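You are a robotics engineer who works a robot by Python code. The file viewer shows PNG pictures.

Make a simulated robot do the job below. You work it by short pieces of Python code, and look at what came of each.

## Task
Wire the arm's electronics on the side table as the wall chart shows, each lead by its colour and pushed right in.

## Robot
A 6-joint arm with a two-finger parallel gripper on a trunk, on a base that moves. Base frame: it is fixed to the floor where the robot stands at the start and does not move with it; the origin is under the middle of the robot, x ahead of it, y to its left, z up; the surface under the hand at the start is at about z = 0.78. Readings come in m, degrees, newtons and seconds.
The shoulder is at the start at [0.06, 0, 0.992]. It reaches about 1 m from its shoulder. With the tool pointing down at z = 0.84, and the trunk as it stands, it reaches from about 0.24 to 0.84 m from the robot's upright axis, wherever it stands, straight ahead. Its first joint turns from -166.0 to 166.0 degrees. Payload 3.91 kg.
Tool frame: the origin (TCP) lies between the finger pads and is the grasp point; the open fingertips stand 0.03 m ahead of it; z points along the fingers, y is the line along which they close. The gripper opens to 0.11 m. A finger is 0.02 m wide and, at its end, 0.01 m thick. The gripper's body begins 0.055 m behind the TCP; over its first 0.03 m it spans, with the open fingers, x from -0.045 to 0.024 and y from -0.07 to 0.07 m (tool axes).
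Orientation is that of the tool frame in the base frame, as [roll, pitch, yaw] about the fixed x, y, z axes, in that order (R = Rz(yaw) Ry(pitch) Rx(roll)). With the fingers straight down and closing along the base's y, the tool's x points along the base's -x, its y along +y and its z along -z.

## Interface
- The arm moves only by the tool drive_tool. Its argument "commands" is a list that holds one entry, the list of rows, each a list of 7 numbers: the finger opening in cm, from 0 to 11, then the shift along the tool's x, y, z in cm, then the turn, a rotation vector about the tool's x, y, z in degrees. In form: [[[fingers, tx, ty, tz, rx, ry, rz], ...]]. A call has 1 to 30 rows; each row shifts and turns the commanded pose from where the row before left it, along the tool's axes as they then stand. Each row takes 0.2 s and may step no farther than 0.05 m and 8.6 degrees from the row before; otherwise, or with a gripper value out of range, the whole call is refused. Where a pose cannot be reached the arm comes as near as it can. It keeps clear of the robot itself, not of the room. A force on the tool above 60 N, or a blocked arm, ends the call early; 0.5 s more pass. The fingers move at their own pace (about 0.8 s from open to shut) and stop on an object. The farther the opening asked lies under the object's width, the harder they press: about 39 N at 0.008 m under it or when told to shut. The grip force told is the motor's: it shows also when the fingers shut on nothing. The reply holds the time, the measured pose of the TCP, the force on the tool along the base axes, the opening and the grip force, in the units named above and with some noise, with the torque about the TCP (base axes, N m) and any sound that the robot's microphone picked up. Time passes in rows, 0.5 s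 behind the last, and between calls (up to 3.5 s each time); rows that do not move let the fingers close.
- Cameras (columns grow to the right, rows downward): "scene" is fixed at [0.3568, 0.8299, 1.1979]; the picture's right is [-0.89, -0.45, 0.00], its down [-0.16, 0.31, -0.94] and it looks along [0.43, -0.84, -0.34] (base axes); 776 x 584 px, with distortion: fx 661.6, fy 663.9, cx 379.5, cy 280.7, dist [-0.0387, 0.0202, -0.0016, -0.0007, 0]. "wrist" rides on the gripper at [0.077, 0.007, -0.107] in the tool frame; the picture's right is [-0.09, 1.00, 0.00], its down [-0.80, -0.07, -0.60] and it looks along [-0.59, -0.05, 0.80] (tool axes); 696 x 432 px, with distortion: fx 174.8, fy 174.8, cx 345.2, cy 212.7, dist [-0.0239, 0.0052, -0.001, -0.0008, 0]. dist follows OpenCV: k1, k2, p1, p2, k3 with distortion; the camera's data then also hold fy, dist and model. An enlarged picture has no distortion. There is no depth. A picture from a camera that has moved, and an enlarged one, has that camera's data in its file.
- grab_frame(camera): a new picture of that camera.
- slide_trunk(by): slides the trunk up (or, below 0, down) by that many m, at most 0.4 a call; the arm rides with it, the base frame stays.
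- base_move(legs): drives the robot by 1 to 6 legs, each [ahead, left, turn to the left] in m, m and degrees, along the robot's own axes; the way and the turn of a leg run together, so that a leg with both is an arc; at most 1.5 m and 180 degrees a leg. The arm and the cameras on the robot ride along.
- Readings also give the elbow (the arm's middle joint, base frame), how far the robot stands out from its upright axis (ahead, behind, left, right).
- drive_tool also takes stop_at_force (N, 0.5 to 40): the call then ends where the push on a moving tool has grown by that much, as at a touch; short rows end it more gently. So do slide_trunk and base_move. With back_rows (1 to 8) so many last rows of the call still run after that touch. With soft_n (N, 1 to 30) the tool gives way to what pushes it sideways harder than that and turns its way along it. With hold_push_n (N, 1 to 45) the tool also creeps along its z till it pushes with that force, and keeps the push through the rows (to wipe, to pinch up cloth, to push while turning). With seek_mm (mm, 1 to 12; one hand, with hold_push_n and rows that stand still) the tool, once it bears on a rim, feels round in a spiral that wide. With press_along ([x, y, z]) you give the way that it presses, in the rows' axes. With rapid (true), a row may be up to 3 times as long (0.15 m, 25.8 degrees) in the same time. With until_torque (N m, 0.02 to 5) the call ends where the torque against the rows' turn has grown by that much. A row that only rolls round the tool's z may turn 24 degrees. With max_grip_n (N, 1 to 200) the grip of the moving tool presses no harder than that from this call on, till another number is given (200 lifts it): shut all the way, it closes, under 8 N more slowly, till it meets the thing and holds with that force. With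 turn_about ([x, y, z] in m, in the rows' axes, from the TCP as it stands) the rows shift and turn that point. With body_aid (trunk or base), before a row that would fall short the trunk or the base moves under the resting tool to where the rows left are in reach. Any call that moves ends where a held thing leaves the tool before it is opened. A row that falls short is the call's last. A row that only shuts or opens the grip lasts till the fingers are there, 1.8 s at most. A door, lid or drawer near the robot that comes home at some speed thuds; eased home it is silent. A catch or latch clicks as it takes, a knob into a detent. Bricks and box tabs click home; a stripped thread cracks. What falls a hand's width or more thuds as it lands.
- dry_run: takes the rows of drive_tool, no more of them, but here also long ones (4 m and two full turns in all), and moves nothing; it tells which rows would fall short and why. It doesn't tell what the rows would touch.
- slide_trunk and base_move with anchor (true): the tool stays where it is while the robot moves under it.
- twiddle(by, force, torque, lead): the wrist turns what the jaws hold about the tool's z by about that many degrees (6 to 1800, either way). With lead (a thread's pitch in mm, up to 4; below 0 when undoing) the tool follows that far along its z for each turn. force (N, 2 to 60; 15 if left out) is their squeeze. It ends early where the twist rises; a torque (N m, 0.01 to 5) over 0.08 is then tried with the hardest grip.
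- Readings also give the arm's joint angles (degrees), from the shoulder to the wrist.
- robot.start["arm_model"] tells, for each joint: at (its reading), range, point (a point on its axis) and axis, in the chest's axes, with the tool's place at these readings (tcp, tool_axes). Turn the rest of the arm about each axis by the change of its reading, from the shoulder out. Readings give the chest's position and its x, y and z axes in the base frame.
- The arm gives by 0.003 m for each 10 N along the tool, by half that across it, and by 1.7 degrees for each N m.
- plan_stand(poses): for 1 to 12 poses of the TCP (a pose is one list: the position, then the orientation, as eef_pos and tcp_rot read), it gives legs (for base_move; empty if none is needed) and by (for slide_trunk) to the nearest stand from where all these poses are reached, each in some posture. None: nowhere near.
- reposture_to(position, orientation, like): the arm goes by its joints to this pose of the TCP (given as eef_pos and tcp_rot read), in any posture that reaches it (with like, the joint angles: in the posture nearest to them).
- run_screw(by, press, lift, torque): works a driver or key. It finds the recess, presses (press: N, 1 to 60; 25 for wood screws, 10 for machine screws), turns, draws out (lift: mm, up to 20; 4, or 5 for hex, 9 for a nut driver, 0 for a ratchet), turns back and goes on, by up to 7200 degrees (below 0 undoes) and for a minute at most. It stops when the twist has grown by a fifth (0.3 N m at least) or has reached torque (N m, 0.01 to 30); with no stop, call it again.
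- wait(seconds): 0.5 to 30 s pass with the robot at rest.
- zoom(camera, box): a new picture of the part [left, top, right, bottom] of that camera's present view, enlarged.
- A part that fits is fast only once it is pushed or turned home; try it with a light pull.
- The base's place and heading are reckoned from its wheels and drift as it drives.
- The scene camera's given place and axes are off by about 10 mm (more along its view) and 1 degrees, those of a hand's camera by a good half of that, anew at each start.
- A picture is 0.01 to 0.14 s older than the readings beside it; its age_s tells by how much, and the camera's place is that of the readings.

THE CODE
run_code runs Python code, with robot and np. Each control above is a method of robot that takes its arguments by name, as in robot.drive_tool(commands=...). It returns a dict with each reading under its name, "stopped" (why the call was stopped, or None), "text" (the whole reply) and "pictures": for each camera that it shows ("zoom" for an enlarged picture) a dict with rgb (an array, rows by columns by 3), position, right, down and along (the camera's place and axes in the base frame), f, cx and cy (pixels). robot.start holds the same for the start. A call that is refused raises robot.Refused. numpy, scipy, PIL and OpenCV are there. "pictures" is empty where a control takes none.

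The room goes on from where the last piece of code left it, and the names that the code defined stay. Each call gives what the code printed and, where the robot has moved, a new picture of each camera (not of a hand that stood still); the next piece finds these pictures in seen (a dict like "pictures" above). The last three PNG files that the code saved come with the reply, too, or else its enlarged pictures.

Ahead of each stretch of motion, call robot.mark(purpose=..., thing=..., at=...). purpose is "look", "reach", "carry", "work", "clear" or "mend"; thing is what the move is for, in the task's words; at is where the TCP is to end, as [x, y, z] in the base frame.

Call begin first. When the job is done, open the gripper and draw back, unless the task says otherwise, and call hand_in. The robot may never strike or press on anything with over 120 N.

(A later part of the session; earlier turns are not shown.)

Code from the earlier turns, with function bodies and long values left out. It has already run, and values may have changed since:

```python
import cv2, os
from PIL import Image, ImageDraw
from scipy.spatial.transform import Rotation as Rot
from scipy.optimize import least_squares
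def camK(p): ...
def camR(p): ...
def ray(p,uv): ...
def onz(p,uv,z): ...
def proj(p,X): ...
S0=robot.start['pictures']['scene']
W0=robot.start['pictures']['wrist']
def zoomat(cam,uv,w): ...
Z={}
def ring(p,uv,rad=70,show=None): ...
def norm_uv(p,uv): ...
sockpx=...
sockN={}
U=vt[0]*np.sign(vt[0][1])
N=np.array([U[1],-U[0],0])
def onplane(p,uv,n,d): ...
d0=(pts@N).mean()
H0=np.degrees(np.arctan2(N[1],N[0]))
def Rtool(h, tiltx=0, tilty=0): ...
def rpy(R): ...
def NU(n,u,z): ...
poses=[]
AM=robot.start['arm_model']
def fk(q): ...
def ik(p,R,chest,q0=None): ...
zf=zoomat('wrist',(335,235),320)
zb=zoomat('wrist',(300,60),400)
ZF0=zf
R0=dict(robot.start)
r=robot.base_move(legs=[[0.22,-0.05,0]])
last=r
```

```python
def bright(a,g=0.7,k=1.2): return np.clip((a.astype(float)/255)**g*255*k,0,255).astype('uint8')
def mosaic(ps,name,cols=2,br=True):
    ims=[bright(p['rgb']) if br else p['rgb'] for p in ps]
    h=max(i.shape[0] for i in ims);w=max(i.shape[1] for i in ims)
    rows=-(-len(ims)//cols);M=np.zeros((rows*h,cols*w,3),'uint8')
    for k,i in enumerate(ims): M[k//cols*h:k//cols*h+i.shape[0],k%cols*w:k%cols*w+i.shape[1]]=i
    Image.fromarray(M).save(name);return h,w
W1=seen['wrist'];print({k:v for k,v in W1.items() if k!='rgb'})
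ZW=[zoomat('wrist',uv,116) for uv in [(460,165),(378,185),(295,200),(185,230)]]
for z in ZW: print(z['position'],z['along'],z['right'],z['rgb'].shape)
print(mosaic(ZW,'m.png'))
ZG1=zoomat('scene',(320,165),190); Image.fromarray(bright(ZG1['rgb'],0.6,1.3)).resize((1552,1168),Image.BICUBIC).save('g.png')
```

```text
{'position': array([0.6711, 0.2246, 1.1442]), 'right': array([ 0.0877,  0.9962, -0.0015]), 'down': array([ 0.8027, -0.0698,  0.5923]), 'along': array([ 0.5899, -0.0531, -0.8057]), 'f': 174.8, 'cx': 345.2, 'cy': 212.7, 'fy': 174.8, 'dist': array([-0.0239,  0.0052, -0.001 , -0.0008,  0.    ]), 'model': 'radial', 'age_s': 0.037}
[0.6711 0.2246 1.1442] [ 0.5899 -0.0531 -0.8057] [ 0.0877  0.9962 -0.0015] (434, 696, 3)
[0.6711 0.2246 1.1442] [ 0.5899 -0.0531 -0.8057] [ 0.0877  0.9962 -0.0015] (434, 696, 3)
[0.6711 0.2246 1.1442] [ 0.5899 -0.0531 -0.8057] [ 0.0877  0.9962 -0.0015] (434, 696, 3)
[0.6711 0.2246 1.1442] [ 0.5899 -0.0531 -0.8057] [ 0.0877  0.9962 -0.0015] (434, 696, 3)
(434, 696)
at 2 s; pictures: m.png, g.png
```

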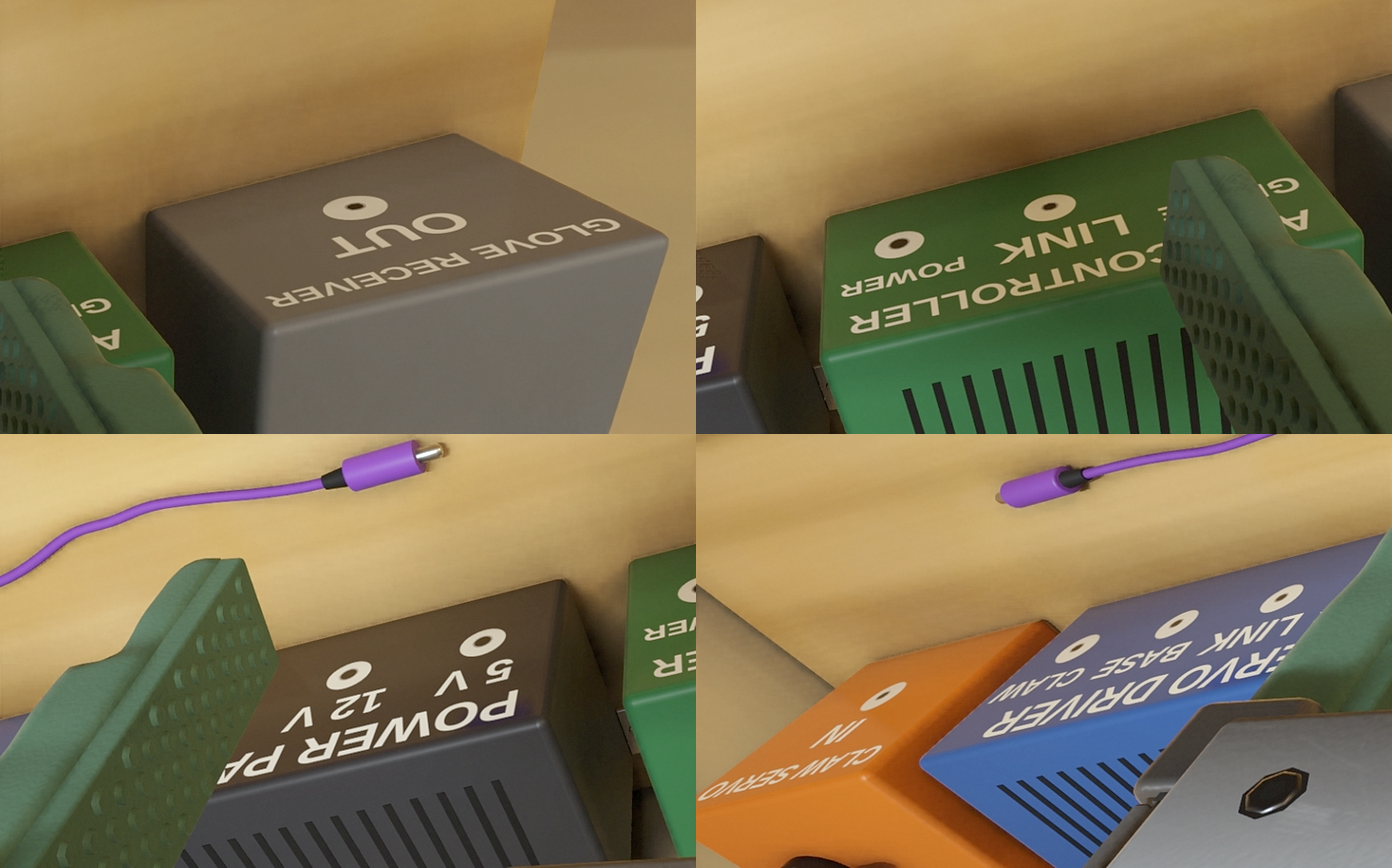

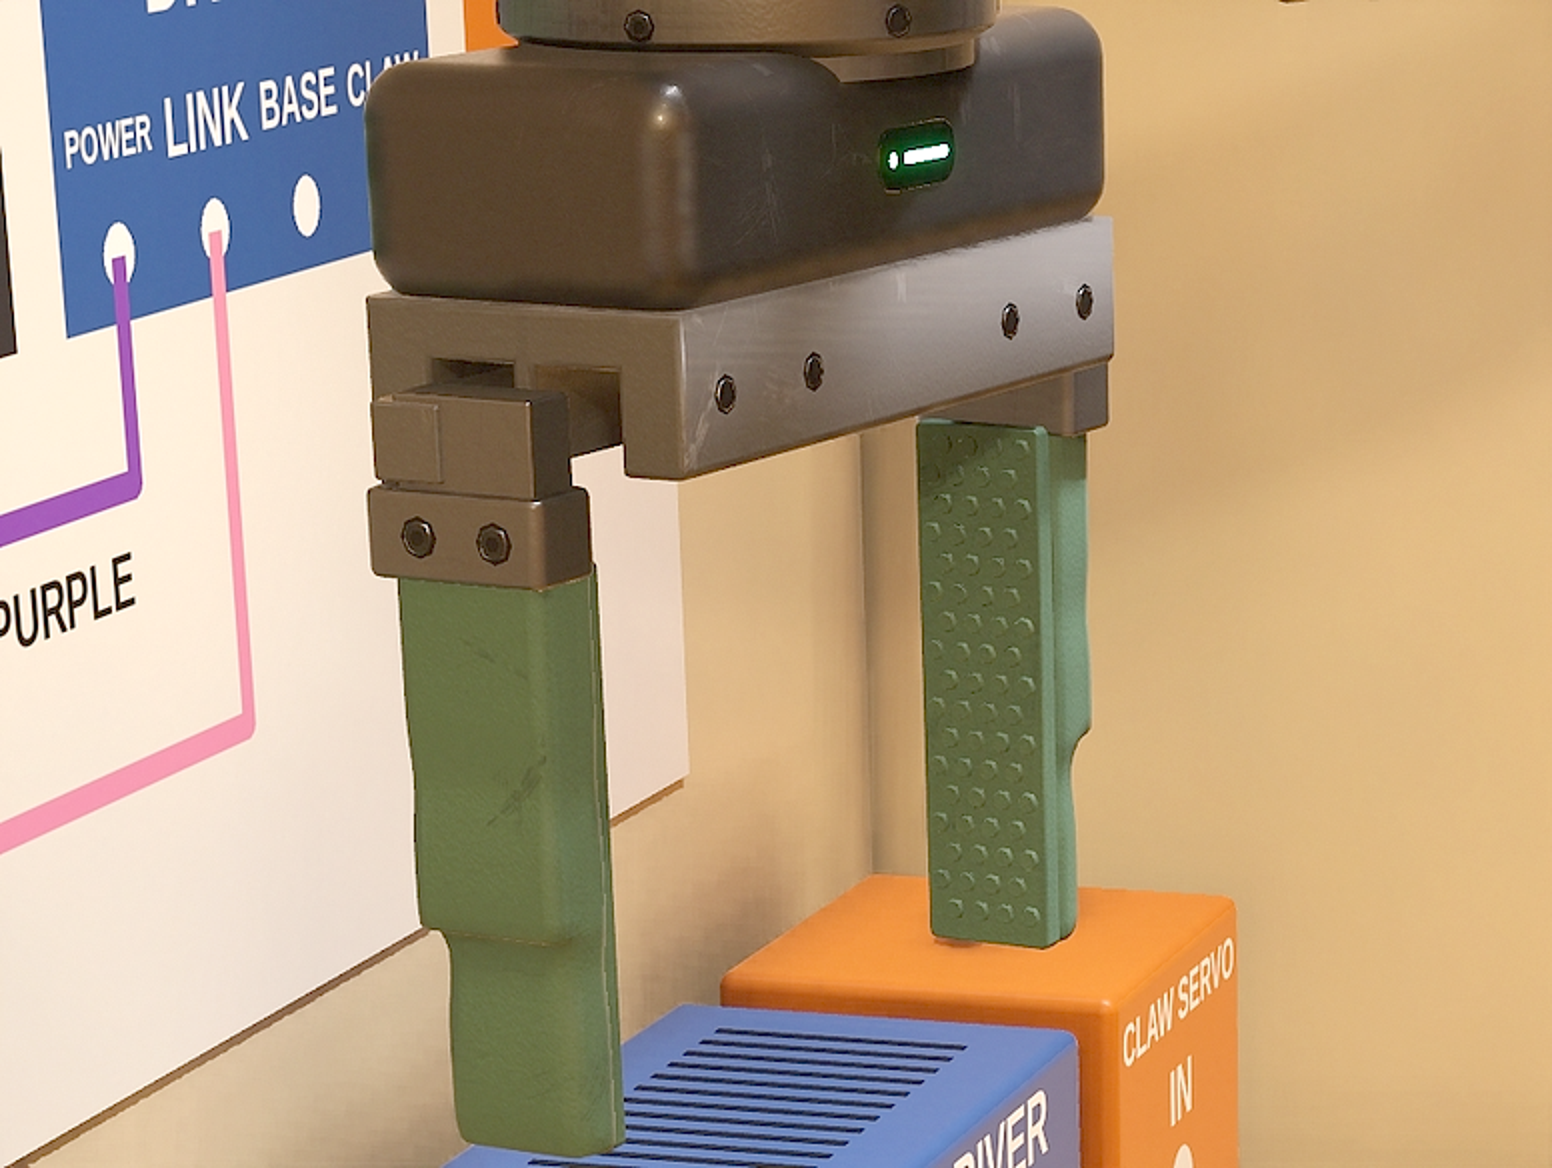

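```python
def pose_of(r): return np.array(r['eef_pos'],float), Rot.from_euler('xyz',r['tcp_rot'],degrees=True)
p0,Rr0=pose_of(R0)
CT=Rr0.inv().apply(W0['position']-p0); CR=Rr0.inv()*Rot.from_matrix(camR(W0)); print(CT,CR.as_matrix().T)
def tool_from_pic(p):
    R=Rot.from_matrix(camR(p))*CR.inv(); return np.array(p['position'])-R.apply(CT),R
print(tool_from_pic(W1)[0],rpy(tool_from_pic(W1)[1]))
names=list(sockpx)
views=[] # dict(p,R,wr={sock:nuv},sc={feat:nuv},w=width)
v=dict(zip(('p','R'),tool_from_pic(W1)));v['wr']={};v['sc']={};v['w']=0.11
for n,k,uv in [('OUT',0,(355,207)),('ALINK',1,(353,207)),('APOW',1,(203,244)),('V5',2,(483,208)),('V12',2,(349,241)),('SLINK',3,(585,164)),('BASE',3,(481,190)),('CLAW',3,(381,215)),('IN',3,(188,262))]:
    c,ax,an=ring(ZW[k],uv,45);print(n,c,np.round(ax,1));v['wr'][n]=norm_uv(ZW[k],c)
for n,uv in dict(s1=(727,394),s2=(815,371),s3=(1011,320),s4=(1085,301),led=(893,160),pmm=(931,937),ppm=(1047,949),ppp=(625,1146)).items():
    v['sc'][n]=norm_uv(ZG1,(np.array(uv)+.5)/2-.5)
views.append(v)
wf={n:norm_uv(ZF0,(np.array(uv)+.5)/2-.5) for n,uv in dict(s1=(1130,465),s2=(914,477),s3=(412,503),s4=(215,514),led=(717,724)).items()}
wf['ppp']=norm_uv(ZW[1],(475,160));wf['pmp']=norm_uv(ZW[1],(465,283));wf['ppm']=norm_uv(ZW[2],(243,124));wf['pmm']=norm_uv(ZW[2],(279,229))
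sockU0=np.array([onplane(Z[k],uv,N,d0)@U for n,(k,uv) in sockpx.items()])
def unpack(x):
    C={}
    C['sp']=S0['position']+x[0:3];C['sR']=Rot.from_rotvec(x[3:6])*Rot.from_matrix(camR(S0))
    C['ct']=CT+x[6:9];C['cR']=Rot.from_rotvec(x[9:12])*CR
    h=np.radians(11.6)+x[12];C['h']=np.degrees(h);n=np.array([np.cos(h),np.sin(h),0]);u=np.array([-n[1],n[0],0]);C['N']=n;C['U']=u
    C['d']=0.874+x[13];C['z']=0.82+x[14];C['slope']=x[34]
    C['sock']={nm:n*C['d']+u*(sockU0[i]+x[15+i])+[0,0,C['z']+x[34]*sockU0[i]] for i,nm in enumerate(names)}
    xs,zs,a,b=0.025+x[27],-0.063+x[28],0.05+x[29],0.028+x[30]
    C['feat']=dict(s1=[xs,a,zs],s2=[xs,b,zs],s3=[xs,-b,zs],s4=[xs,-a,zs],led=np.array([0.025,0.006,-0.09])+x[31:34])
    C['hw']=0.01+x[35];C['tip']=0.03+x[36]
    return C
NP=37
def feat(C,n,w):
    if n[0]=='p': return np.array([C['hw']*(1 if n[1]=='p' else -1),w/2*(1 if n[2]=='p' else -1),C['tip']])
    return np.array(C['feat'][n])
def pn(R,p,X):
    c=R.inv().apply(X-p);return c[...,:2]/c[...,2:]
def resid(x,lab=None):
    C=unpack(x);r=[x[0:3]/0.012,x[3:6]/0.018,x[6:9]/0.005,x[9:12]/0.009,[x[34]/0.001,x[35]/0.0005,x[36]/0.0005,x[27]/0.001]]
    def add(l,e):
        r.append(e)
        if lab is not None: lab.append((l,np.round(e,1)))
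    for n in names: add('S'+n,(pn(C['sR'],C['sp'],C['sock'][n])-sockN[n])/0.00015)
    for n,o in wf.items(): add('wf'+n,(pn(C['cR'],C['ct'],feat(C,n,0.11))-o)/0.003)
    for i,v in enumerate(views):
        e=x[NP+6*i:NP+6*i+6];r.append(e[:3]/0.0004);r.append(e[3:]/0.0012)
        p=v['p']+e[:3];R=Rot.from_rotvec(e[3:])*v['R']
        cR=R*C['cR'];cp=p+R.apply(C['ct'])
        for n,o in v['wr'].items(): add(f'{i}w'+n,(pn(cR,cp,C['sock'][n])-o)/0.0008)
        for n,o in v['sc'].items(): add(f'{i}s'+n,(pn(C['sR'],C['sp'],p+R.apply(feat(C,n,v['w'])))-o)/0.0005)
    return np.concatenate(r)
XB=np.zeros(NP)
def bundle(verbose=True):
    global C,XB,N,U,H0
    x=np.r_[XB,np.zeros(NP+6*len(views)-len(XB))]
    s=least_squares(resid,x,x_scale=0.001);XB=s.x;C=unpack(XB);N=C['N'];U=C['U'];H0=C['h']
    sd=np.sqrt(np.diag(np.linalg.inv(s.jac.T@s.jac)))
    lab=[];resid(XB,lab)
    print('cost',round(s.cost,1),'big',[(l,e) for l,e in lab if np.abs(e).max()>1.8])
    print('scene',XB[:3]*1e3,np.degrees(XB[3:6]),'sd',sd[:3]*1e3);print('wrist',XB[6:9]*1e3,np.degrees(XB[9:12]),'sd',sd[6:9]*1e3,np.degrees(sd[9:12]))
    print('h,d,z',C['h'],C['d'],C['z'],'sd',np.degrees(sd[12]),sd[13:15]*1e3,'hw,tip',C['hw'],C['tip'])
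    if verbose: print({n:round(float(C['sock'][n]@U),4) for n in names},sd[15:27]*1e3);print(C['feat']);print(XB[NP:].reshape(-1,6)*1e3)
bundle()
```

```text
[ 0.0771  0.0072 -0.1065] [[-0.0865  0.9963  0.0006]
 [-0.802  -0.0693 -0.5933]
 [-0.5911 -0.0518  0.805 ]]
[0.7481 0.2172 1.0376] [-179.9549   -0.0776  179.9315]
OUT [355.0024 207.4451] [22.8 63.6]
ALINK [353.4941 207.4495] [23.5 51.9]
APOW [202.8193 244.4142] [22.9 49.8]
V5 [482.289  208.2018] [21.5 47.9]
V12 [348.4219 241.109 ] [20.2 47.4]
SLINK [585.1032 164.3074] [15.1 48.4]
BASE [480.2937 190.0264] [13.8 49.4]
CLAW [380.8058 214.5212] [12.7 50.1]
IN [186.9187 261.969 ] [10.7 51.5]
cost 9.9 big [('wfpmp', array([-0.8, -2.1]))]
scene [ 14.2957 -12.5694  -2.7829] [ 0.2477 -0.5201 -0.2216] sd [3.3479 2.6924 2.2675]
wrist [ 1.941   4.8838 -5.3665] [-0.0298 -0.4946 -0.5934] sd [0.8608 0.3146 0.8486] [0.0952 0.3196 0.1537]
h,d,z 11.323960157669893 0.8824856785771666 0.8223337157351439 sd 0.16046892126900716 [1.3278 1.4422] hw,tip 0.009898188711395318 0.030048842122984424
{'OUT': 0.2785, 'GLOVE': 0.1702, 'ALINK': 0.116, 'APOW': 0.0619, 'V5': -0.0218, 'V12': -0.076, 'V6': -0.13, 'SPOW': -0.2138, 'SLINK': -0.2662, 'BASE': -0.3193, 'CLAW': -0.3716, 'IN': -0.48} [2.1714 2.1664 2.205  2.273  2.4246 2.5486 2.7209 2.9713 3.1163 3.3081 3.5111 3.9772]
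{'s1': [np.float64(0.024016587792902323), np.float64(0.04515279137476292), np.float64(-0.06280074099568088)], 's2': [np.float64(0.024016587792902323), np.float64(0.024781346303643346), np.float64(-0.06280074099568088)], 's3': [np.float64(0.024016587792902323), np.float64(-0.024781346303643346), np.float64(-0.06280074099568088)], 's4': [np.float64(0.024016587792902323), np.float64(-0.04515279137476292), np.float64(-0.06280074099568088)], 'led': array([ 0.0254,  0.0064, -0.0862])}
[[-0.0159  0.014   0.0031 -0.3288 -0.0331  0.0556]]
at 2 s; pictures: none, as the robot has not moved
```

```python
def cal(p):
    q=dict(p)
    if np.linalg.norm(np.array(p['position'])-S0['position'])<1e-3: pos,R=C['sp'],C['sR']
    else:
        tp,tR=tool_from_pic(p);pos=tp+tR.apply(C['ct']);R=tR*C['cR'];q['tp']=tp;q['tR']=tR
    M=R.as_matrix();q.update(position=pos,right=M[:,0],down=M[:,1],along=M[:,2]);return q
def look(cam,X,w):
    base=cal(robot.grab_frame(camera=cam)['pictures'][cam])
    return cal(zoomat(cam,proj(base,X)[0],w))
# rail half width
zf=cal(ZF0)
for uv in [(182,463),(1183,404),(63,605),(1285,549)]:
    o,vv=ray(zf,(np.array(uv)+.5)/2-.5);o=zf['tR'].inv().apply(o-zf['tp']);vv=zf['tR'].inv().apply(vv);print(o+vv*(0.023-o[0])/vv[0])
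Sc=cal(S0)
pts=np.array([onplane(cal(Z[k]),uv,N,C['d']) for k,uv in [('g',(362,580)),('g',(560,366)),('a',(296,582)),('a',(580,279)),('p',(268,572)),('p',(514,309)),('s',(262,570)),('s',(490,328))]]);print(pts[:,2])
ZT=C['z']-0.04
plug0={n:onz(Sc,uv,ZT+0.007) for n,uv in dict(teal1=(250,502),teal2=(353,353),pink1=(352,421),pink2=(434,259),yel1=(440,411),yel2=(485,309),red1=(438,362),red2=(473,281),pur1=(324,353),pur2=(385,276)).items()}
for n,X in plug0.items(): print(n,round(X@N,4),round(X@U,4))
LW={n:look('wrist',plug0[n],90) for n in ['pur1','teal2','pink1','red1','yel1','teal1']}
mosaic(list(LW.values()),'m.png',br=False)
LS={n:look('scene',plug0[n],70) for n in ['pur1','teal2','pink1','red1','yel1','teal1']}
mosaic(list(LS.values()),'g.png',cols=3,br=False)
```

```text
[ 0.023  -0.0545 -0.0543]
[ 0.023   0.0546 -0.0538]
[ 0.023  -0.0548 -0.072 ]
[ 0.023   0.0546 -0.0721]
[0.7847 0.7848 0.7844 0.7836 0.7838 0.783  0.7842 0.7829]
teal1 0.7806 0.2725
teal2 0.7816 -0.0502
pink1 0.7306 0.1144
pink2 0.7521 -0.4795
yel1 0.6382 0.0685
yel2 0.6251 -0.2508
red1 0.6634 -0.0525
red2 0.6614 -0.3743
pur1 0.8203 -0.0402
pur2 0.8196 -0.3622
at 2 s; pictures: m.png
```

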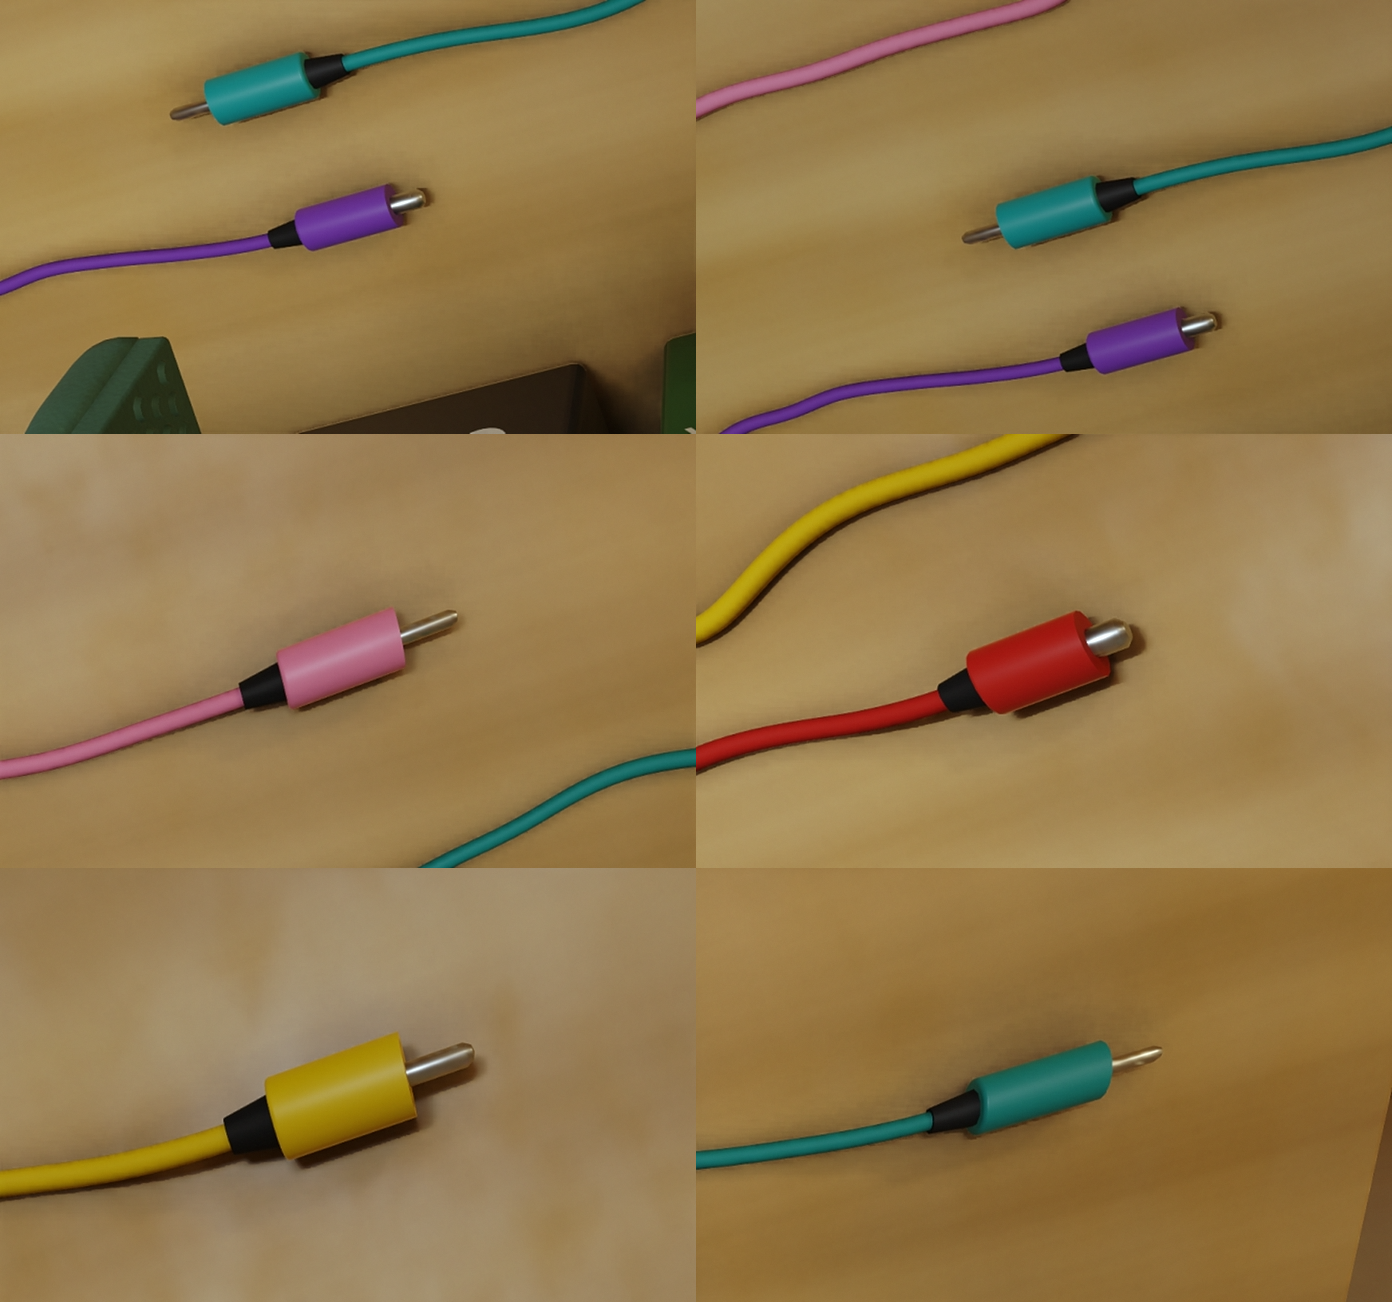

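```python
def cmask(rgb,col):
    hsv=cv2.cvtColor(cv2.GaussianBlur(rgb,(0,0),0.8),cv2.COLOR_RGB2HSV_FULL).astype(float);h=hsv[...,0]*360/256;s=hsv[...,1]/255;v=hsv[...,2]/255
    if col=='pur': m=(h>255)&(h<325)&(s>.35)&(v>.12)
    if col=='tea': m=(h>105)&(h<200)&(s>.3)&(v>.12)
    if col=='pin': m=((h>320)|(h<12))&(s>.22)&(s<.8)&(v>.3)
    if col=='red': m=((h>345)|(h<14))&(s>.62)&(v>.22)
    if col=='yel': m=(h>37)&(h<60)&(s>.74)&(v>.3)
    return m.astype('uint8')
def axis_of(h,pt=0): return np.array([np.cos(np.radians(h))*np.cos(np.radians(pt)),np.sin(np.radians(h))*np.cos(np.radians(pt)),np.sin(np.radians(pt))])
def circ(c,a,r,k=48):
    e1=np.cross(a,[0,0,1.]);e1/=np.linalg.norm(e1);e2=np.cross(a,e1);t=np.linspace(0,2*np.pi,k,endpoint=False)
    return c+r*(np.outer(np.cos(t),e1)+np.outer(np.sin(t),e2))
TH=np.linspace(0,2*np.pi,48,endpoint=False);DD=np.array([np.cos(TH),np.sin(TH)])
def blob(p,col,X):
    m=cmask(p['rgb'],col);sc=p['f']/((X-p['position'])@p['along'])
    k=max(int(sc*0.0012)|1,3);m=cv2.morphologyEx(m,cv2.MORPH_OPEN,cv2.getStructuringElement(cv2.MORPH_ELLIPSE,(k,k)))
    n,lab,st,ce=cv2.connectedComponentsWithStats(m);uv=proj(p,X)[0]
    dt=cv2.distanceTransform(m,cv2.DIST_L2,3)
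    ok=[i for i in range(1,n) if dt[lab==i].max()>sc*0.0035]
    i=min(ok,key=lambda i:np.linalg.norm(ce[i]-uv));yy,xx=np.nonzero(lab==i)
    return (np.c_[xx,yy]@DD).max(0)+0.5,sc,ce[i]
DIM={}
def fitplug(ps,col,X,h,free_dim=False,z=None):
    bl=[blob(p,col,X) for p in ps]
    r0,L0=DIM.get(col,(0.0072,0.028))[:2]
    def f(x):
        a=axis_of(x[3]);P=np.vstack([circ(x[:3]+a*x[5]/2,a,x[4]),circ(x[:3]-a*x[5]/2,a,x[4]-0.0006),circ(x[:3]-a*(x[5]/2-0.0008),a,x[4])])
        r=[((proj(p,P)@DD).max(0)-b)/sc/0.0003 for p,(b,sc,_) in zip(ps,bl)]
        if not free_dim: r.append([(x[4]-r0)/2e-6,(x[5]-L0)/2e-6])
        if z is not None: r.append([(x[2]-z)/2e-6])
        return np.concatenate(r)
    x0=np.r_[X[:2],X[2] if z is None else z,h,r0,L0]
    s=least_squares(f,x0,x_scale=[1e-3]*3+[1,1e-3,1e-3]);s=least_squares(f,s.x,loss='soft_l1',x_scale=[1e-3]*3+[1,1e-3,1e-3])
    return s.x,np.sqrt(np.mean(f(s.x)**2))*0.3
for n in LW:
    x,e=fitplug([LW[n],LS[n]],n[:3],plug0[n],H0+(90 if n[-1]=='1' else -90),True)
    print(n,'n,u,z',round(x[:3]@N,4),round(x[:3]@U,4),round(x[2],4),'h',round(x[3]-H0,1),'r,L',x[4:]*1e3,'rms',round(e,2))
    tip=dict(pur1=(426,199),teal2=(266,240),pink1=(459,181),red1=(436,197),yel1=(474,184),teal1=(467,182))[n]
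    print('   pin',((onz(LW[n],tip,x[2])-x[:3])@axis_of(x[3])-x[5]/2)*1e3)
```

```text
pur1 n,u,z 0.8199 -0.0412 0.79 h 89.0 r,L [ 5.4661 26.6271] rms 0.66
   pin 10.82557717938881
teal2 n,u,z 0.7807 -0.0478 0.7886 h -89.8 r,L [ 5.9491 27.2134] rms 0.22
   pin 13.798091613114728
pink1 n,u,z 0.7314 0.1126 0.7883 h 91.9 r,L [ 5.9822 27.6665] rms 0.13
   pin 14.02054096292236
red1 n,u,z 0.6646 -0.0562 0.7877 h 89.5 r,L [ 5.9295 27.9623] rms 0.2
   pin 9.620137851109034
yel1 n,u,z 0.6415 0.0654 0.7898 h 86.7 r,L [ 3.1212 27.441 ] rms 2.1
   pin 14.411470008980135
teal1 n,u,z 0.7809 0.2715 0.7888 h 90.0 r,L [ 6.0016 27.3687] rms 0.21
   pin 14.111756586008129
at 2 s; pictures: none, as the robot has not moved
```

```python
def hsvim(p):
    hsv=cv2.cvtColor(cv2.GaussianBlur(p['rgb'],(0,0),0.8),cv2.COLOR_RGB2HSV_FULL).astype(float);return hsv*[360/256,1/255,1/255]
def ov(p,col):
    im=p['rgb'].copy();cs,_=cv2.findContours(cmask(im,col),cv2.RETR_LIST,cv2.CHAIN_APPROX_NONE);cv2.drawContours(im,cs,-1,(255,255,255),1);return dict(rgb=im)
mosaic([ov(LW['pur1'],'pur'),ov(LS['pur1'],'pur'),ov(LW['yel1'],'yel'),ov(LS['yel1'],'yel')],'m.png',br=False)
h=hsvim(LW['yel1']);print(h[170:300:8,340])
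h=hsvim(LS['yel1']);print(h[292,290:480:10])
```

```text
[[32.3438  0.2706  0.5804]
 [30.9375  0.2588  0.5725]
 [46.4062  0.9333  0.6314]
 [49.2188  0.9804  0.6471]
 [49.2188  0.9412  0.6627]
 [50.625   0.8275  0.6745]
 [49.2188  0.6157  0.6941]
 [49.2188  0.6627  0.6863]
 [49.2188  0.8667  0.6549]
 [49.2188  0.949   0.6314]
 [47.8125  0.9686  0.6   ]
 [46.4062  0.9647  0.5686]
 [43.5938  0.9686  0.502 ]
 [35.1562  0.8353  0.3804]
 [26.7188  0.8863  0.1373]
 [30.9375  0.4392  0.3922]
 [33.75    0.3608  0.5098]]
[[33.75    0.6863  0.5255]
 [33.75    0.6863  0.5137]
 [32.3438  0.6941  0.5098]
 [36.5625  0.7686  0.5804]
 [43.5938  0.9216  0.6392]
 [45.      0.949   0.6706]
 [46.4062  0.9608  0.6863]
 [46.4062  0.9529  0.6941]
 [46.4062  0.949   0.702 ]
 [46.4062  0.949   0.7059]
 [46.4062  0.9608  0.6941]
 [45.      0.9765  0.6863]
 [45.      0.9765  0.6745]
 [45.      0.9804  0.6627]
 [43.5938  0.9765  0.651 ]
 [40.7812  0.9373  0.6275]
 [28.125   0.9412  0.2588]
 [32.3438  0.7059  0.4549]
 [33.75    0.6863  0.4902]]
at 2 s; pictures: m.png
```

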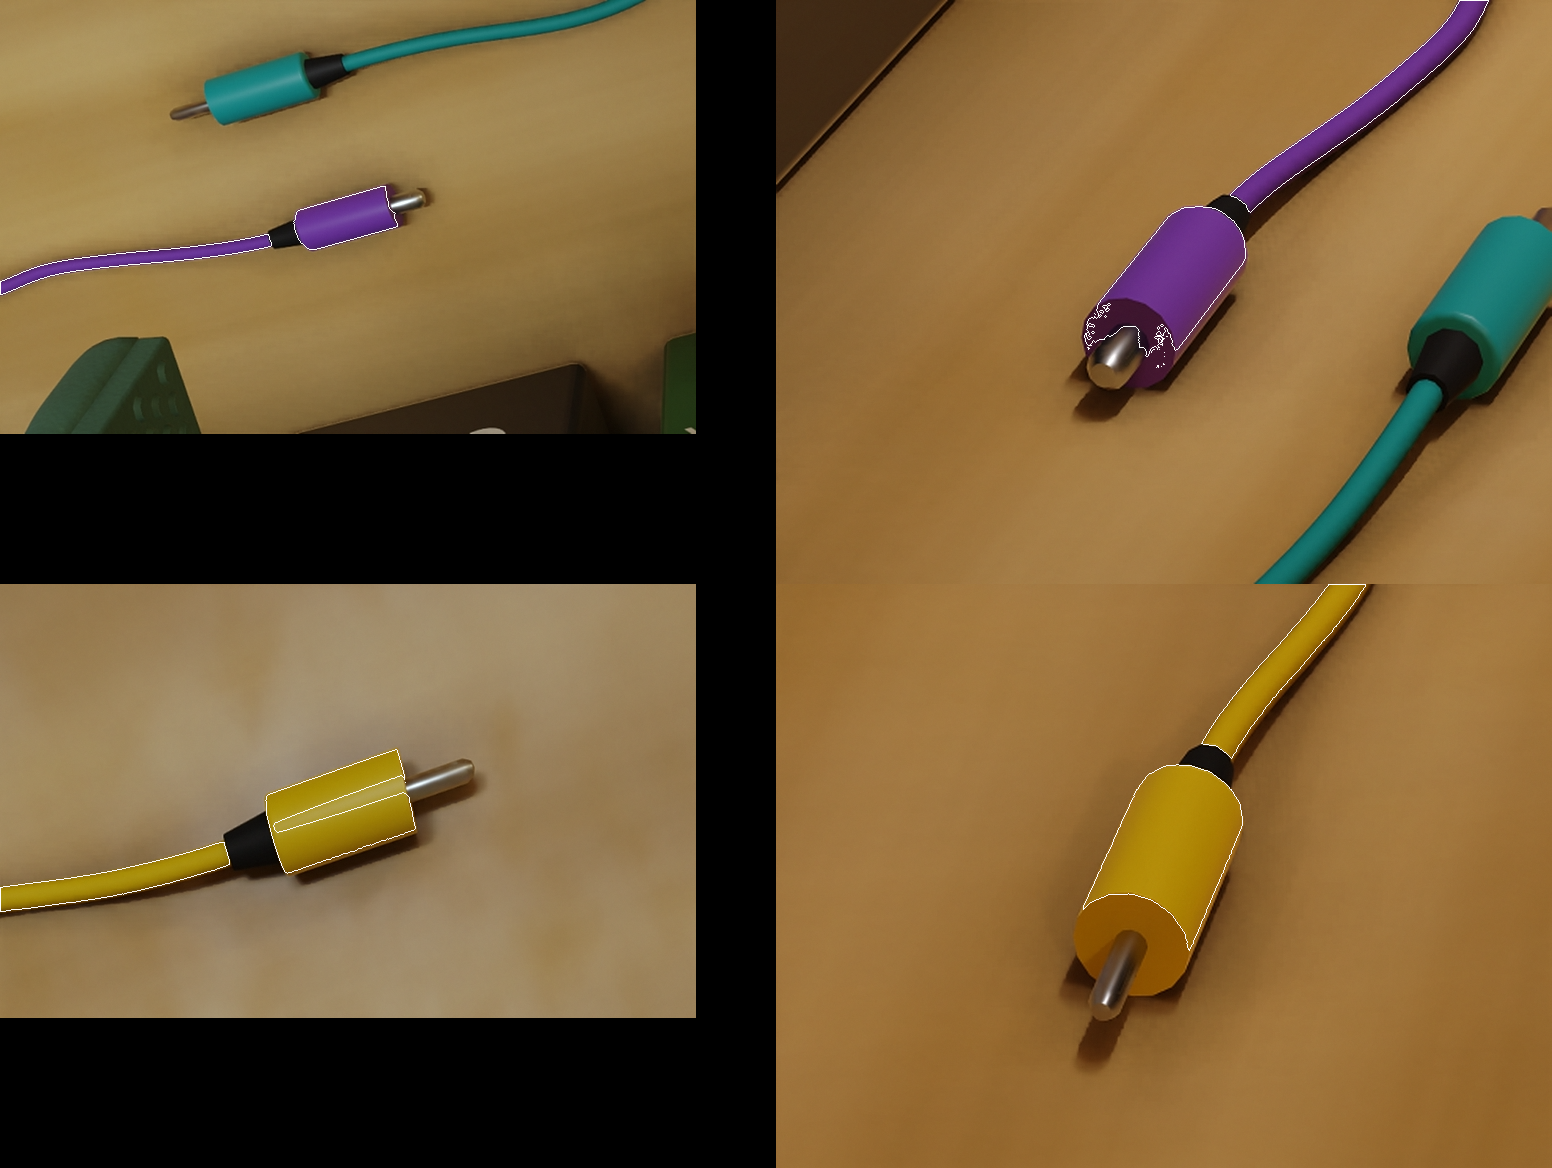

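```python
def cmask(rgb,col):
    hsv=cv2.cvtColor(cv2.GaussianBlur(rgb,(0,0),0.8),cv2.COLOR_RGB2HSV_FULL).astype(float);h=hsv[...,0]*360/256;s=hsv[...,1]/255;v=hsv[...,2]/255
    if col=='pur': m=(h>255)&(h<345)&(s>.35)&(v>.12)
    if col=='tea': m=(h>105)&(h<200)&(s>.45)&(v>.12)
    if col=='pin': m=((h>320)|(h<12))&(s>.22)&(s<.8)&(v>.3)
    if col=='red': m=((h>345)|(h<14))&(s>.55)&(v>.22)
    if col=='yel': m=((h>30)&(h<60)&(s>.88)&(v>.36))|((h>46)&(h<60)&(s>.55)&(v>.5))
    return m.astype('uint8')
for n in ['pur1','yel1']:
    x,e=fitplug([LW[n],LS[n]],n[:3],plug0[n],H0+90,True)
    print(n,'n,u,z',round(x[:3]@N,4),round(x[:3]@U,4),round(x[2],4),'h',round(x[3]-H0,1),'r,L',x[4:]*1e3,'rms',round(e,2))
DIM.update(pur=(0.006,0.028,0.0095,0.00275),red=(0.006,0.028,0.0095,0.00275),tea=(0.006,0.028,0.014,0.00175),pin=(0.006,0.028,0.014,0.00175),yel=(0.006,0.028,0.014,0.00175))
def nuz(X): return np.round([X@N,X@U,X[2]],4)
def head(R): 
    a=-R.as_matrix()[:,0];return np.degrees(np.arctan2(a[1],a[0]))
from scipy.special import comb
def bez(P,k=400):
    P=np.array(P,float);n=len(P)-1;t=np.linspace(0,1,k)[:,None]
    return sum(comb(n,i)*t**i*(1-t)**(n-i)*P[i] for i in range(n+1))
def sstep(t): t=np.clip(t,0,1);return t*t*(3-2*t)
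def plan(p0,R0,ctrl,R1,rot=(0,1),vmax=0.04,wmax=8.0,nmin=3,ease=0.25):
    """poses along a Bezier curve, turning on the way, eased at both ends"""
    P=bez([p0]+list(ctrl));s=np.r_[0,np.cumsum(np.linalg.norm(np.diff(P,axis=0),axis=1))];sn=s/max(s[-1],1e-9)
    h0,h1=head(R0),head(R1);E0=Rtool(h0).inv()*R0;E1=Rtool(h1).inv()*R1;dv=(E0.inv()*E1).as_rotvec()
    t=np.clip((sn-rot[0])/(rot[1]-rot[0]),0,1);f=0.5*t+0.5*sstep(t)
    ang=abs(h1-h0)+np.degrees(np.linalg.norm(dv))
    c=np.r_[0,np.cumsum(((np.diff(s)/vmax)**4+(np.diff(f)*ang/wmax)**4)**.25+1e-9)]
    n=max(nmin,int(np.ceil(c[-1]+3)));e=min(3/n,0.5)
    tt=np.linspace(0,1,2001);vel=np.minimum(1,np.minimum(tt/e,(1-tt)/e));g=np.r_[0,np.cumsum((vel[1:]+vel[:-1]))];g/=g[-1]
    ci=np.interp(np.arange(1,n+1)/n,tt,g)*c[-1]
    out=[]
    for x in ci:
        ff=np.interp(x,c,f);out.append((np.array([np.interp(x,c,P[:,j]) for j in range(3)]),Rtool(h0+(h1-h0)*ff)*E0*Rot.from_rotvec(dv*ff)))
    return out
def torows(p0,R0,poses,grip):
    rows=[];g=np.broadcast_to(grip,len(poses))
    for (p,R),gi in zip(poses,g):
        rows.append([float(gi)]+[float(x) for x in R0.inv().apply(p-p0)*100]+[float(x) for x in np.degrees((R0.inv()*R).as_rotvec())]);p0,R0=p,R
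    return rows
LOG=[]
def drive(rows,**kw):
    global last
    r=robot.drive_tool(commands=[rows],**kw);last=r;p,R=pose_of(r)
    LOG.append(({k:v for k,v in r.items() if k!='pictures'},{k:v for k,v in r['pictures'].get('wrist',{}).items() if k!='rgb'}))
    F=np.array(r['ft_force'])
    print('t',r['time_s'],'rows',len(rows),'nuz',nuz(p),'h',round(head(R)-H0,2),'tilt',np.round(np.degrees((Rtool(head(R)).inv()*R).as_rotvec()[:2]),2),'Fnuz',np.round([F@N,F@U,F[2]],1),'w',r['width'],r['gripper_force'],'stop',r['stopped'])
    return r
PX,e=fitplug([LW['pur1'],LS['pur1']],'pur',plug0['pur1'],H0+90);print(nuz(PX[:3]),PX[3]-H0,e)
ZT=0.7825;BACK=0.003
tgt=PX[:3]-axis_of(PX[3])*BACK-N*0.002;tgt[2]=ZT+0.03+0.035
p0,Rr=tool_from_pic(W1)
ps=plan(p0,Rr,[tgt+[0,0,0.09]-N*0.02,tgt+[0,0,0.04],tgt],Rtool(PX[3]),rot=(0,0.9))
rows=torows(p0,Rr,ps,2.8);print(np.round(rows,2))
print(robot.dry_run(commands=[rows])['text'])
```

```text
pur1 n,u,z 0.8202 -0.041 0.7888 h 90.2 r,L [ 5.9458 27.5763] rms 0.19
yel1 n,u,z 0.6389 0.0661 0.7875 h 87.6 r,L [ 5.9162 27.1089] rms 0.17
[ 0.8203 -0.0411  0.7887] 90.53823950219945 0.23984808036663768
[[ 2.8  -0.13 -0.31  0.3   0.   -0.   -1.19]
 [ 2.8  -0.33 -0.81  0.79  0.   -0.01 -3.7 ]
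 [ 2.8  -0.38 -1.1   1.09  0.01 -0.01 -6.3 ]
 [ 2.8  -0.27 -1.12  1.13  0.01 -0.01 -7.62]
 [ 2.8  -0.12 -1.    1.03  0.   -0.01 -7.65]
 [ 2.8  -0.01 -0.91  0.99  0.   -0.01 -7.66]
 [ 2.8   0.09 -0.85  0.97  0.   -0.01 -7.66]
 [ 2.8   0.17 -0.79  0.97  0.   -0.01 -7.66]
 [ 2.8   0.24 -0.73  0.99  0.   -0.01 -7.66]
 [ 2.8   0.3  -0.68  1.03  0.   -0.01 -7.66]
 [ 2.8   0.35 -0.63  1.1   0.   -0.01 -7.66]
 [ 2.8   0.39 -0.58  1.21 -0.   -0.01 -7.65]
 [ 2.8   0.41 -0.53  1.38 -0.   -0.01 -7.64]
 [ 2.8   0.39 -0.5   1.67 -0.   -0.01 -7.59]
 [ 2.8   0.26 -0.39  1.87 -0.   -0.   -6.17]
 [ 2.8   0.08 -0.2   1.85 -0.   -0.   -0.46]
 [ 2.8   0.   -0.02  0.64  0.    0.    0.  ]]
every row is in reach
at 2 s; pictures: scene, wrist
```

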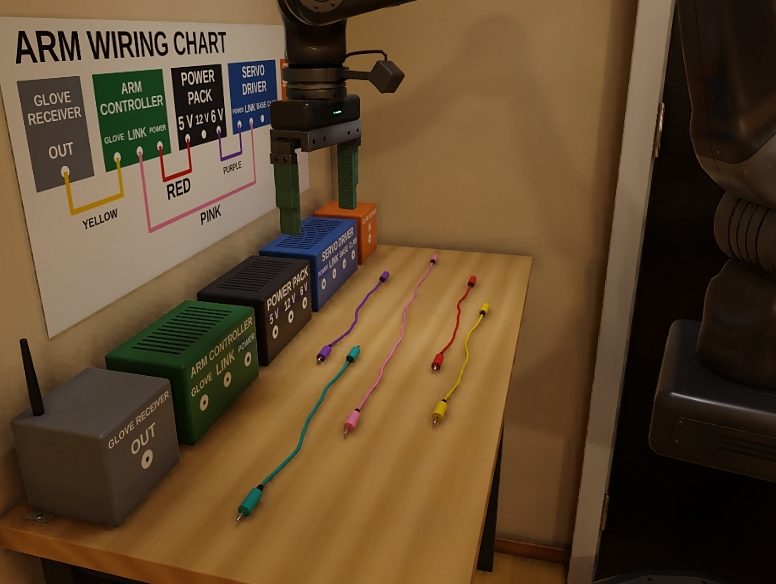

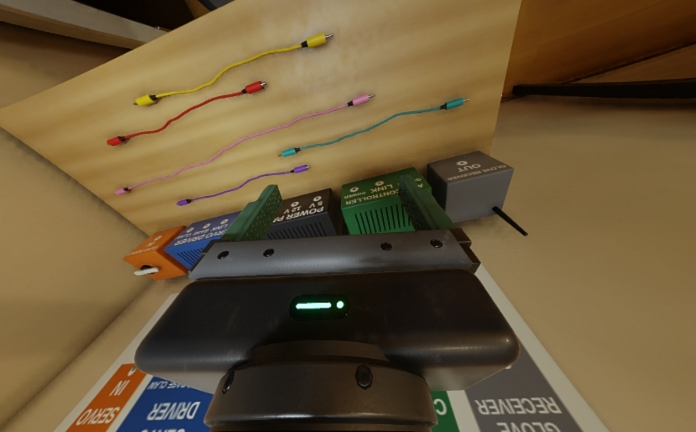

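```python
def L3(x): return [round(float(a),4) for a in x]
robot.mark(purpose='reach',thing='purple lead',at=L3([tgt[0],tgt[1],ZT+0.0315]))
r=drive(rows);print(r['text']);print('aim',nuz(tgt),PX[3]-H0)
CMD=ps[-1]
```

```text
t 6.3 rows 17 nuz [ 0.8173 -0.0421  0.8502] h 90.48 tilt [-0. -0.] Fnuz [ 0.3 -1.   0.1] w 0.0281 0.0 stop None
time_s: 6.3
eef_pos: [0.8097, 0.1192, 0.8502]
tcp_rot: [180.0, 0.0, -78.2]
ft_force: [0.5, -0.9, 0.1]
wrist_torque: [-0.01, 0.03, 0.0]
width: 0.0281
gripper_force: 0.0
joint angles: [-24.1, 49.8, 0.0, 76.1, -0.1, 54.0, -77.6]
elbow: [0.5432, 0.0672, 1.3095]
joints allow a turn about the tool's z of: [250.0, -90.0]
trunk travel left (down, up): [-0.407, 0.133]
robot x, y, heading: [0.2133, -0.0479, -0.2]
stands out: [0.657, 0.28, 0.282, 0.28]
chest position: [0.2142, -0.0506, 0.9912]
chest axes: [[1.0, -0.0002, -0.0014], [0.0002, 1.0, -0.0007], [0.0014, 0.0007, 1.0]]
aim [ 0.8183 -0.0441  0.8475] 90.53823950219945
at 6 s; pictures: scene, wrist
```

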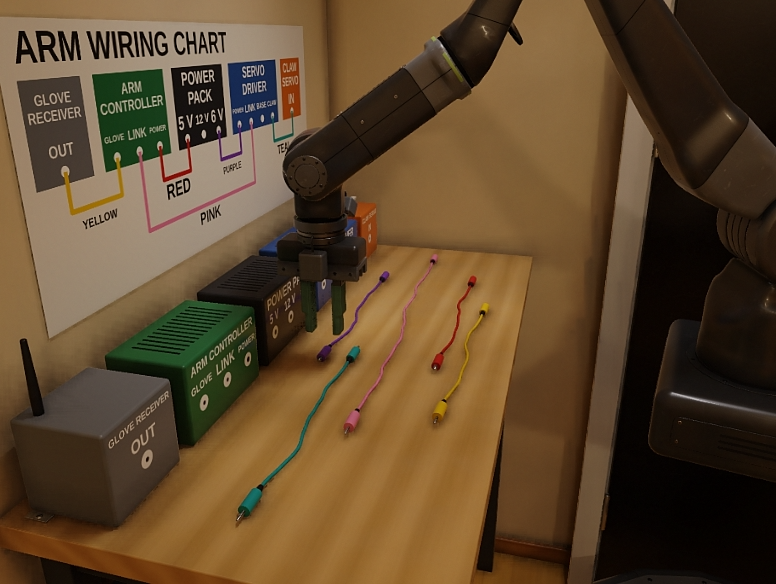

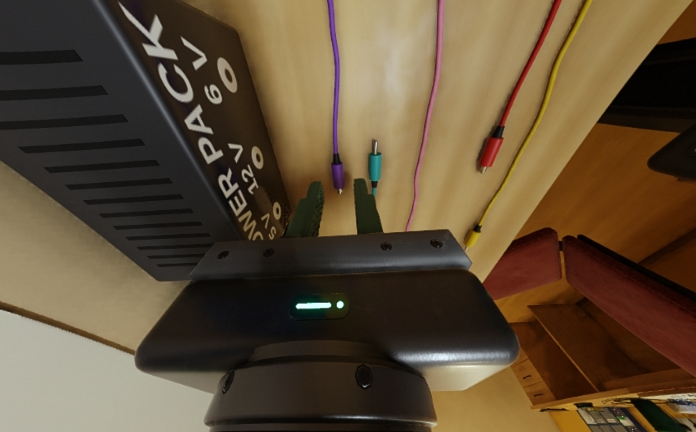

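```python
def now():
    return tool_from_pic(robot.grab_frame(camera='wrist')['pictures']['wrist'])
p,R=now();print(nuz(p),head(R)-H0,rpy(R)); p_,R_=tool_from_pic(r['pictures']['wrist']) if 'wrist' in r['pictures'] else (p,R);print(r['pictures'].keys(),nuz(p_))
def ringfit(p,nm):
    """centre of a socket's ring (perspective-corrected), as normalized coords; p calibrated"""
    X=C['sock'][nm];s=0.00008;k=200
    G=np.array([X+U*s*a+np.array([0,0,s*b]) for a,b in [(-k,-k),(k,-k),(k,k),(-k,k)]])
    Hm=cv2.getPerspectiveTransform(np.float32([(0,0),(2*k,0),(2*k,2*k),(0,2*k)]),np.float32(proj(p,G)))
    im=cv2.warpPerspective(p['rgb'],Hm,(2*k,2*k),flags=cv2.INTER_LINEAR|cv2.WARP_INVERSE_MAP)
    g=cv2.GaussianBlur(im.astype(np.float32).min(axis=2),(0,0),1.5)
    c=np.array([k,k],float)
    T=np.zeros((271,271),np.float32);cv2.circle(T,(135,135),110,1,-1);cv2.circle(T,(135,135),30,0,-1)
    _,sc,_,loc=cv2.minMaxLoc(cv2.matchTemplate(g,T,cv2.TM_CCOEFF_NORMED));c=np.array(loc,float)+135
    th=np.linspace(0,2*np.pi,90,endpoint=False);rr=np.arange(88,138,0.5)
    pr=cv2.remap(g,np.float32(c[0]+np.outer(np.cos(th),rr)),np.float32(c[1]+np.outer(np.sin(th),rr)),cv2.INTER_LINEAR)
    gr=-np.gradient(cv2.GaussianBlur(pr,(0,0),sigmaX=3,sigmaY=0.1),axis=1);j=gr.argmax(1);E=c+np.c_[np.cos(th),np.sin(th)]*rr[j][:,None]
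    f=lambda x:np.linalg.norm(E-x[:2],axis=1)-x[2]
    x=least_squares(f,np.r_[c,112],loss='cauchy',f_scale=2).x;inl=np.mean(np.abs(f(x))<4)
    Xc=X+U*s*(x[0]-k)+np.array([0,0,s*(x[1]-k)])
    return dict(n=norm_uv(p,proj(p,Xc)[0]),off=(x[:2]-k)*s*1e3,r=x[2]*s*1e3,inl=inl,sc=sc,im=im,X=Xc)
def addview(socks,w=116):
    p,R=now();v=dict(p=p,R=R,wr={},sc={},w=last['width']);ims=[]
    for nm in socks:
        q=look('wrist',C['sock'][nm],w);o=ringfit(q,nm);print(nm,'off',np.round(o['off'],2),'r',round(o['r'],2),'inl',round(o['inl'],2),round(o['sc'],2));ims.append(dict(rgb=o['im']))
        if o['inl']>0.7 and o['sc']>0.6: v['wr'][nm]=o['n']
    views.append(v);return v,ims
v,ims=addview(['V6','V12','V5']);mosaic(ims,'m.png',cols=3)
ZG2=look('scene',p+[0,0,0.01],170);Image.fromarray(bright(ZG2['rgb'],0.6,1.3)).resize((1552,1168),Image.BICUBIC).save('g.png')
for f_ in ['ppp','pmp','ppm','pmm']: print(f_,proj(ZG2,p+R.apply(feat(C,f_,0.0281)))*2)
```

```text
[ 0.8188 -0.0425  0.85  ] 90.4349367347701 [-179.9839   -0.0465  -78.2411]
dict_keys([]) [ 0.8188 -0.0425  0.85  ]
V6 off [-0.87 -2.04] r 8.86 inl 1.0 0.9
V12 off [-1.16 -1.75] r 8.83 inl 1.0 0.87
V5 off [-1.57 -1.4 ] r 8.84 inl 1.0 0.87
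ppp [[897.5048 813.3155]]
pmp [[854.8665 867.5006]]
ppm [[721.3696 794.9991]]
pmm [[675.5346 848.3985]]
at 6 s; pictures: m.png, g.png
```

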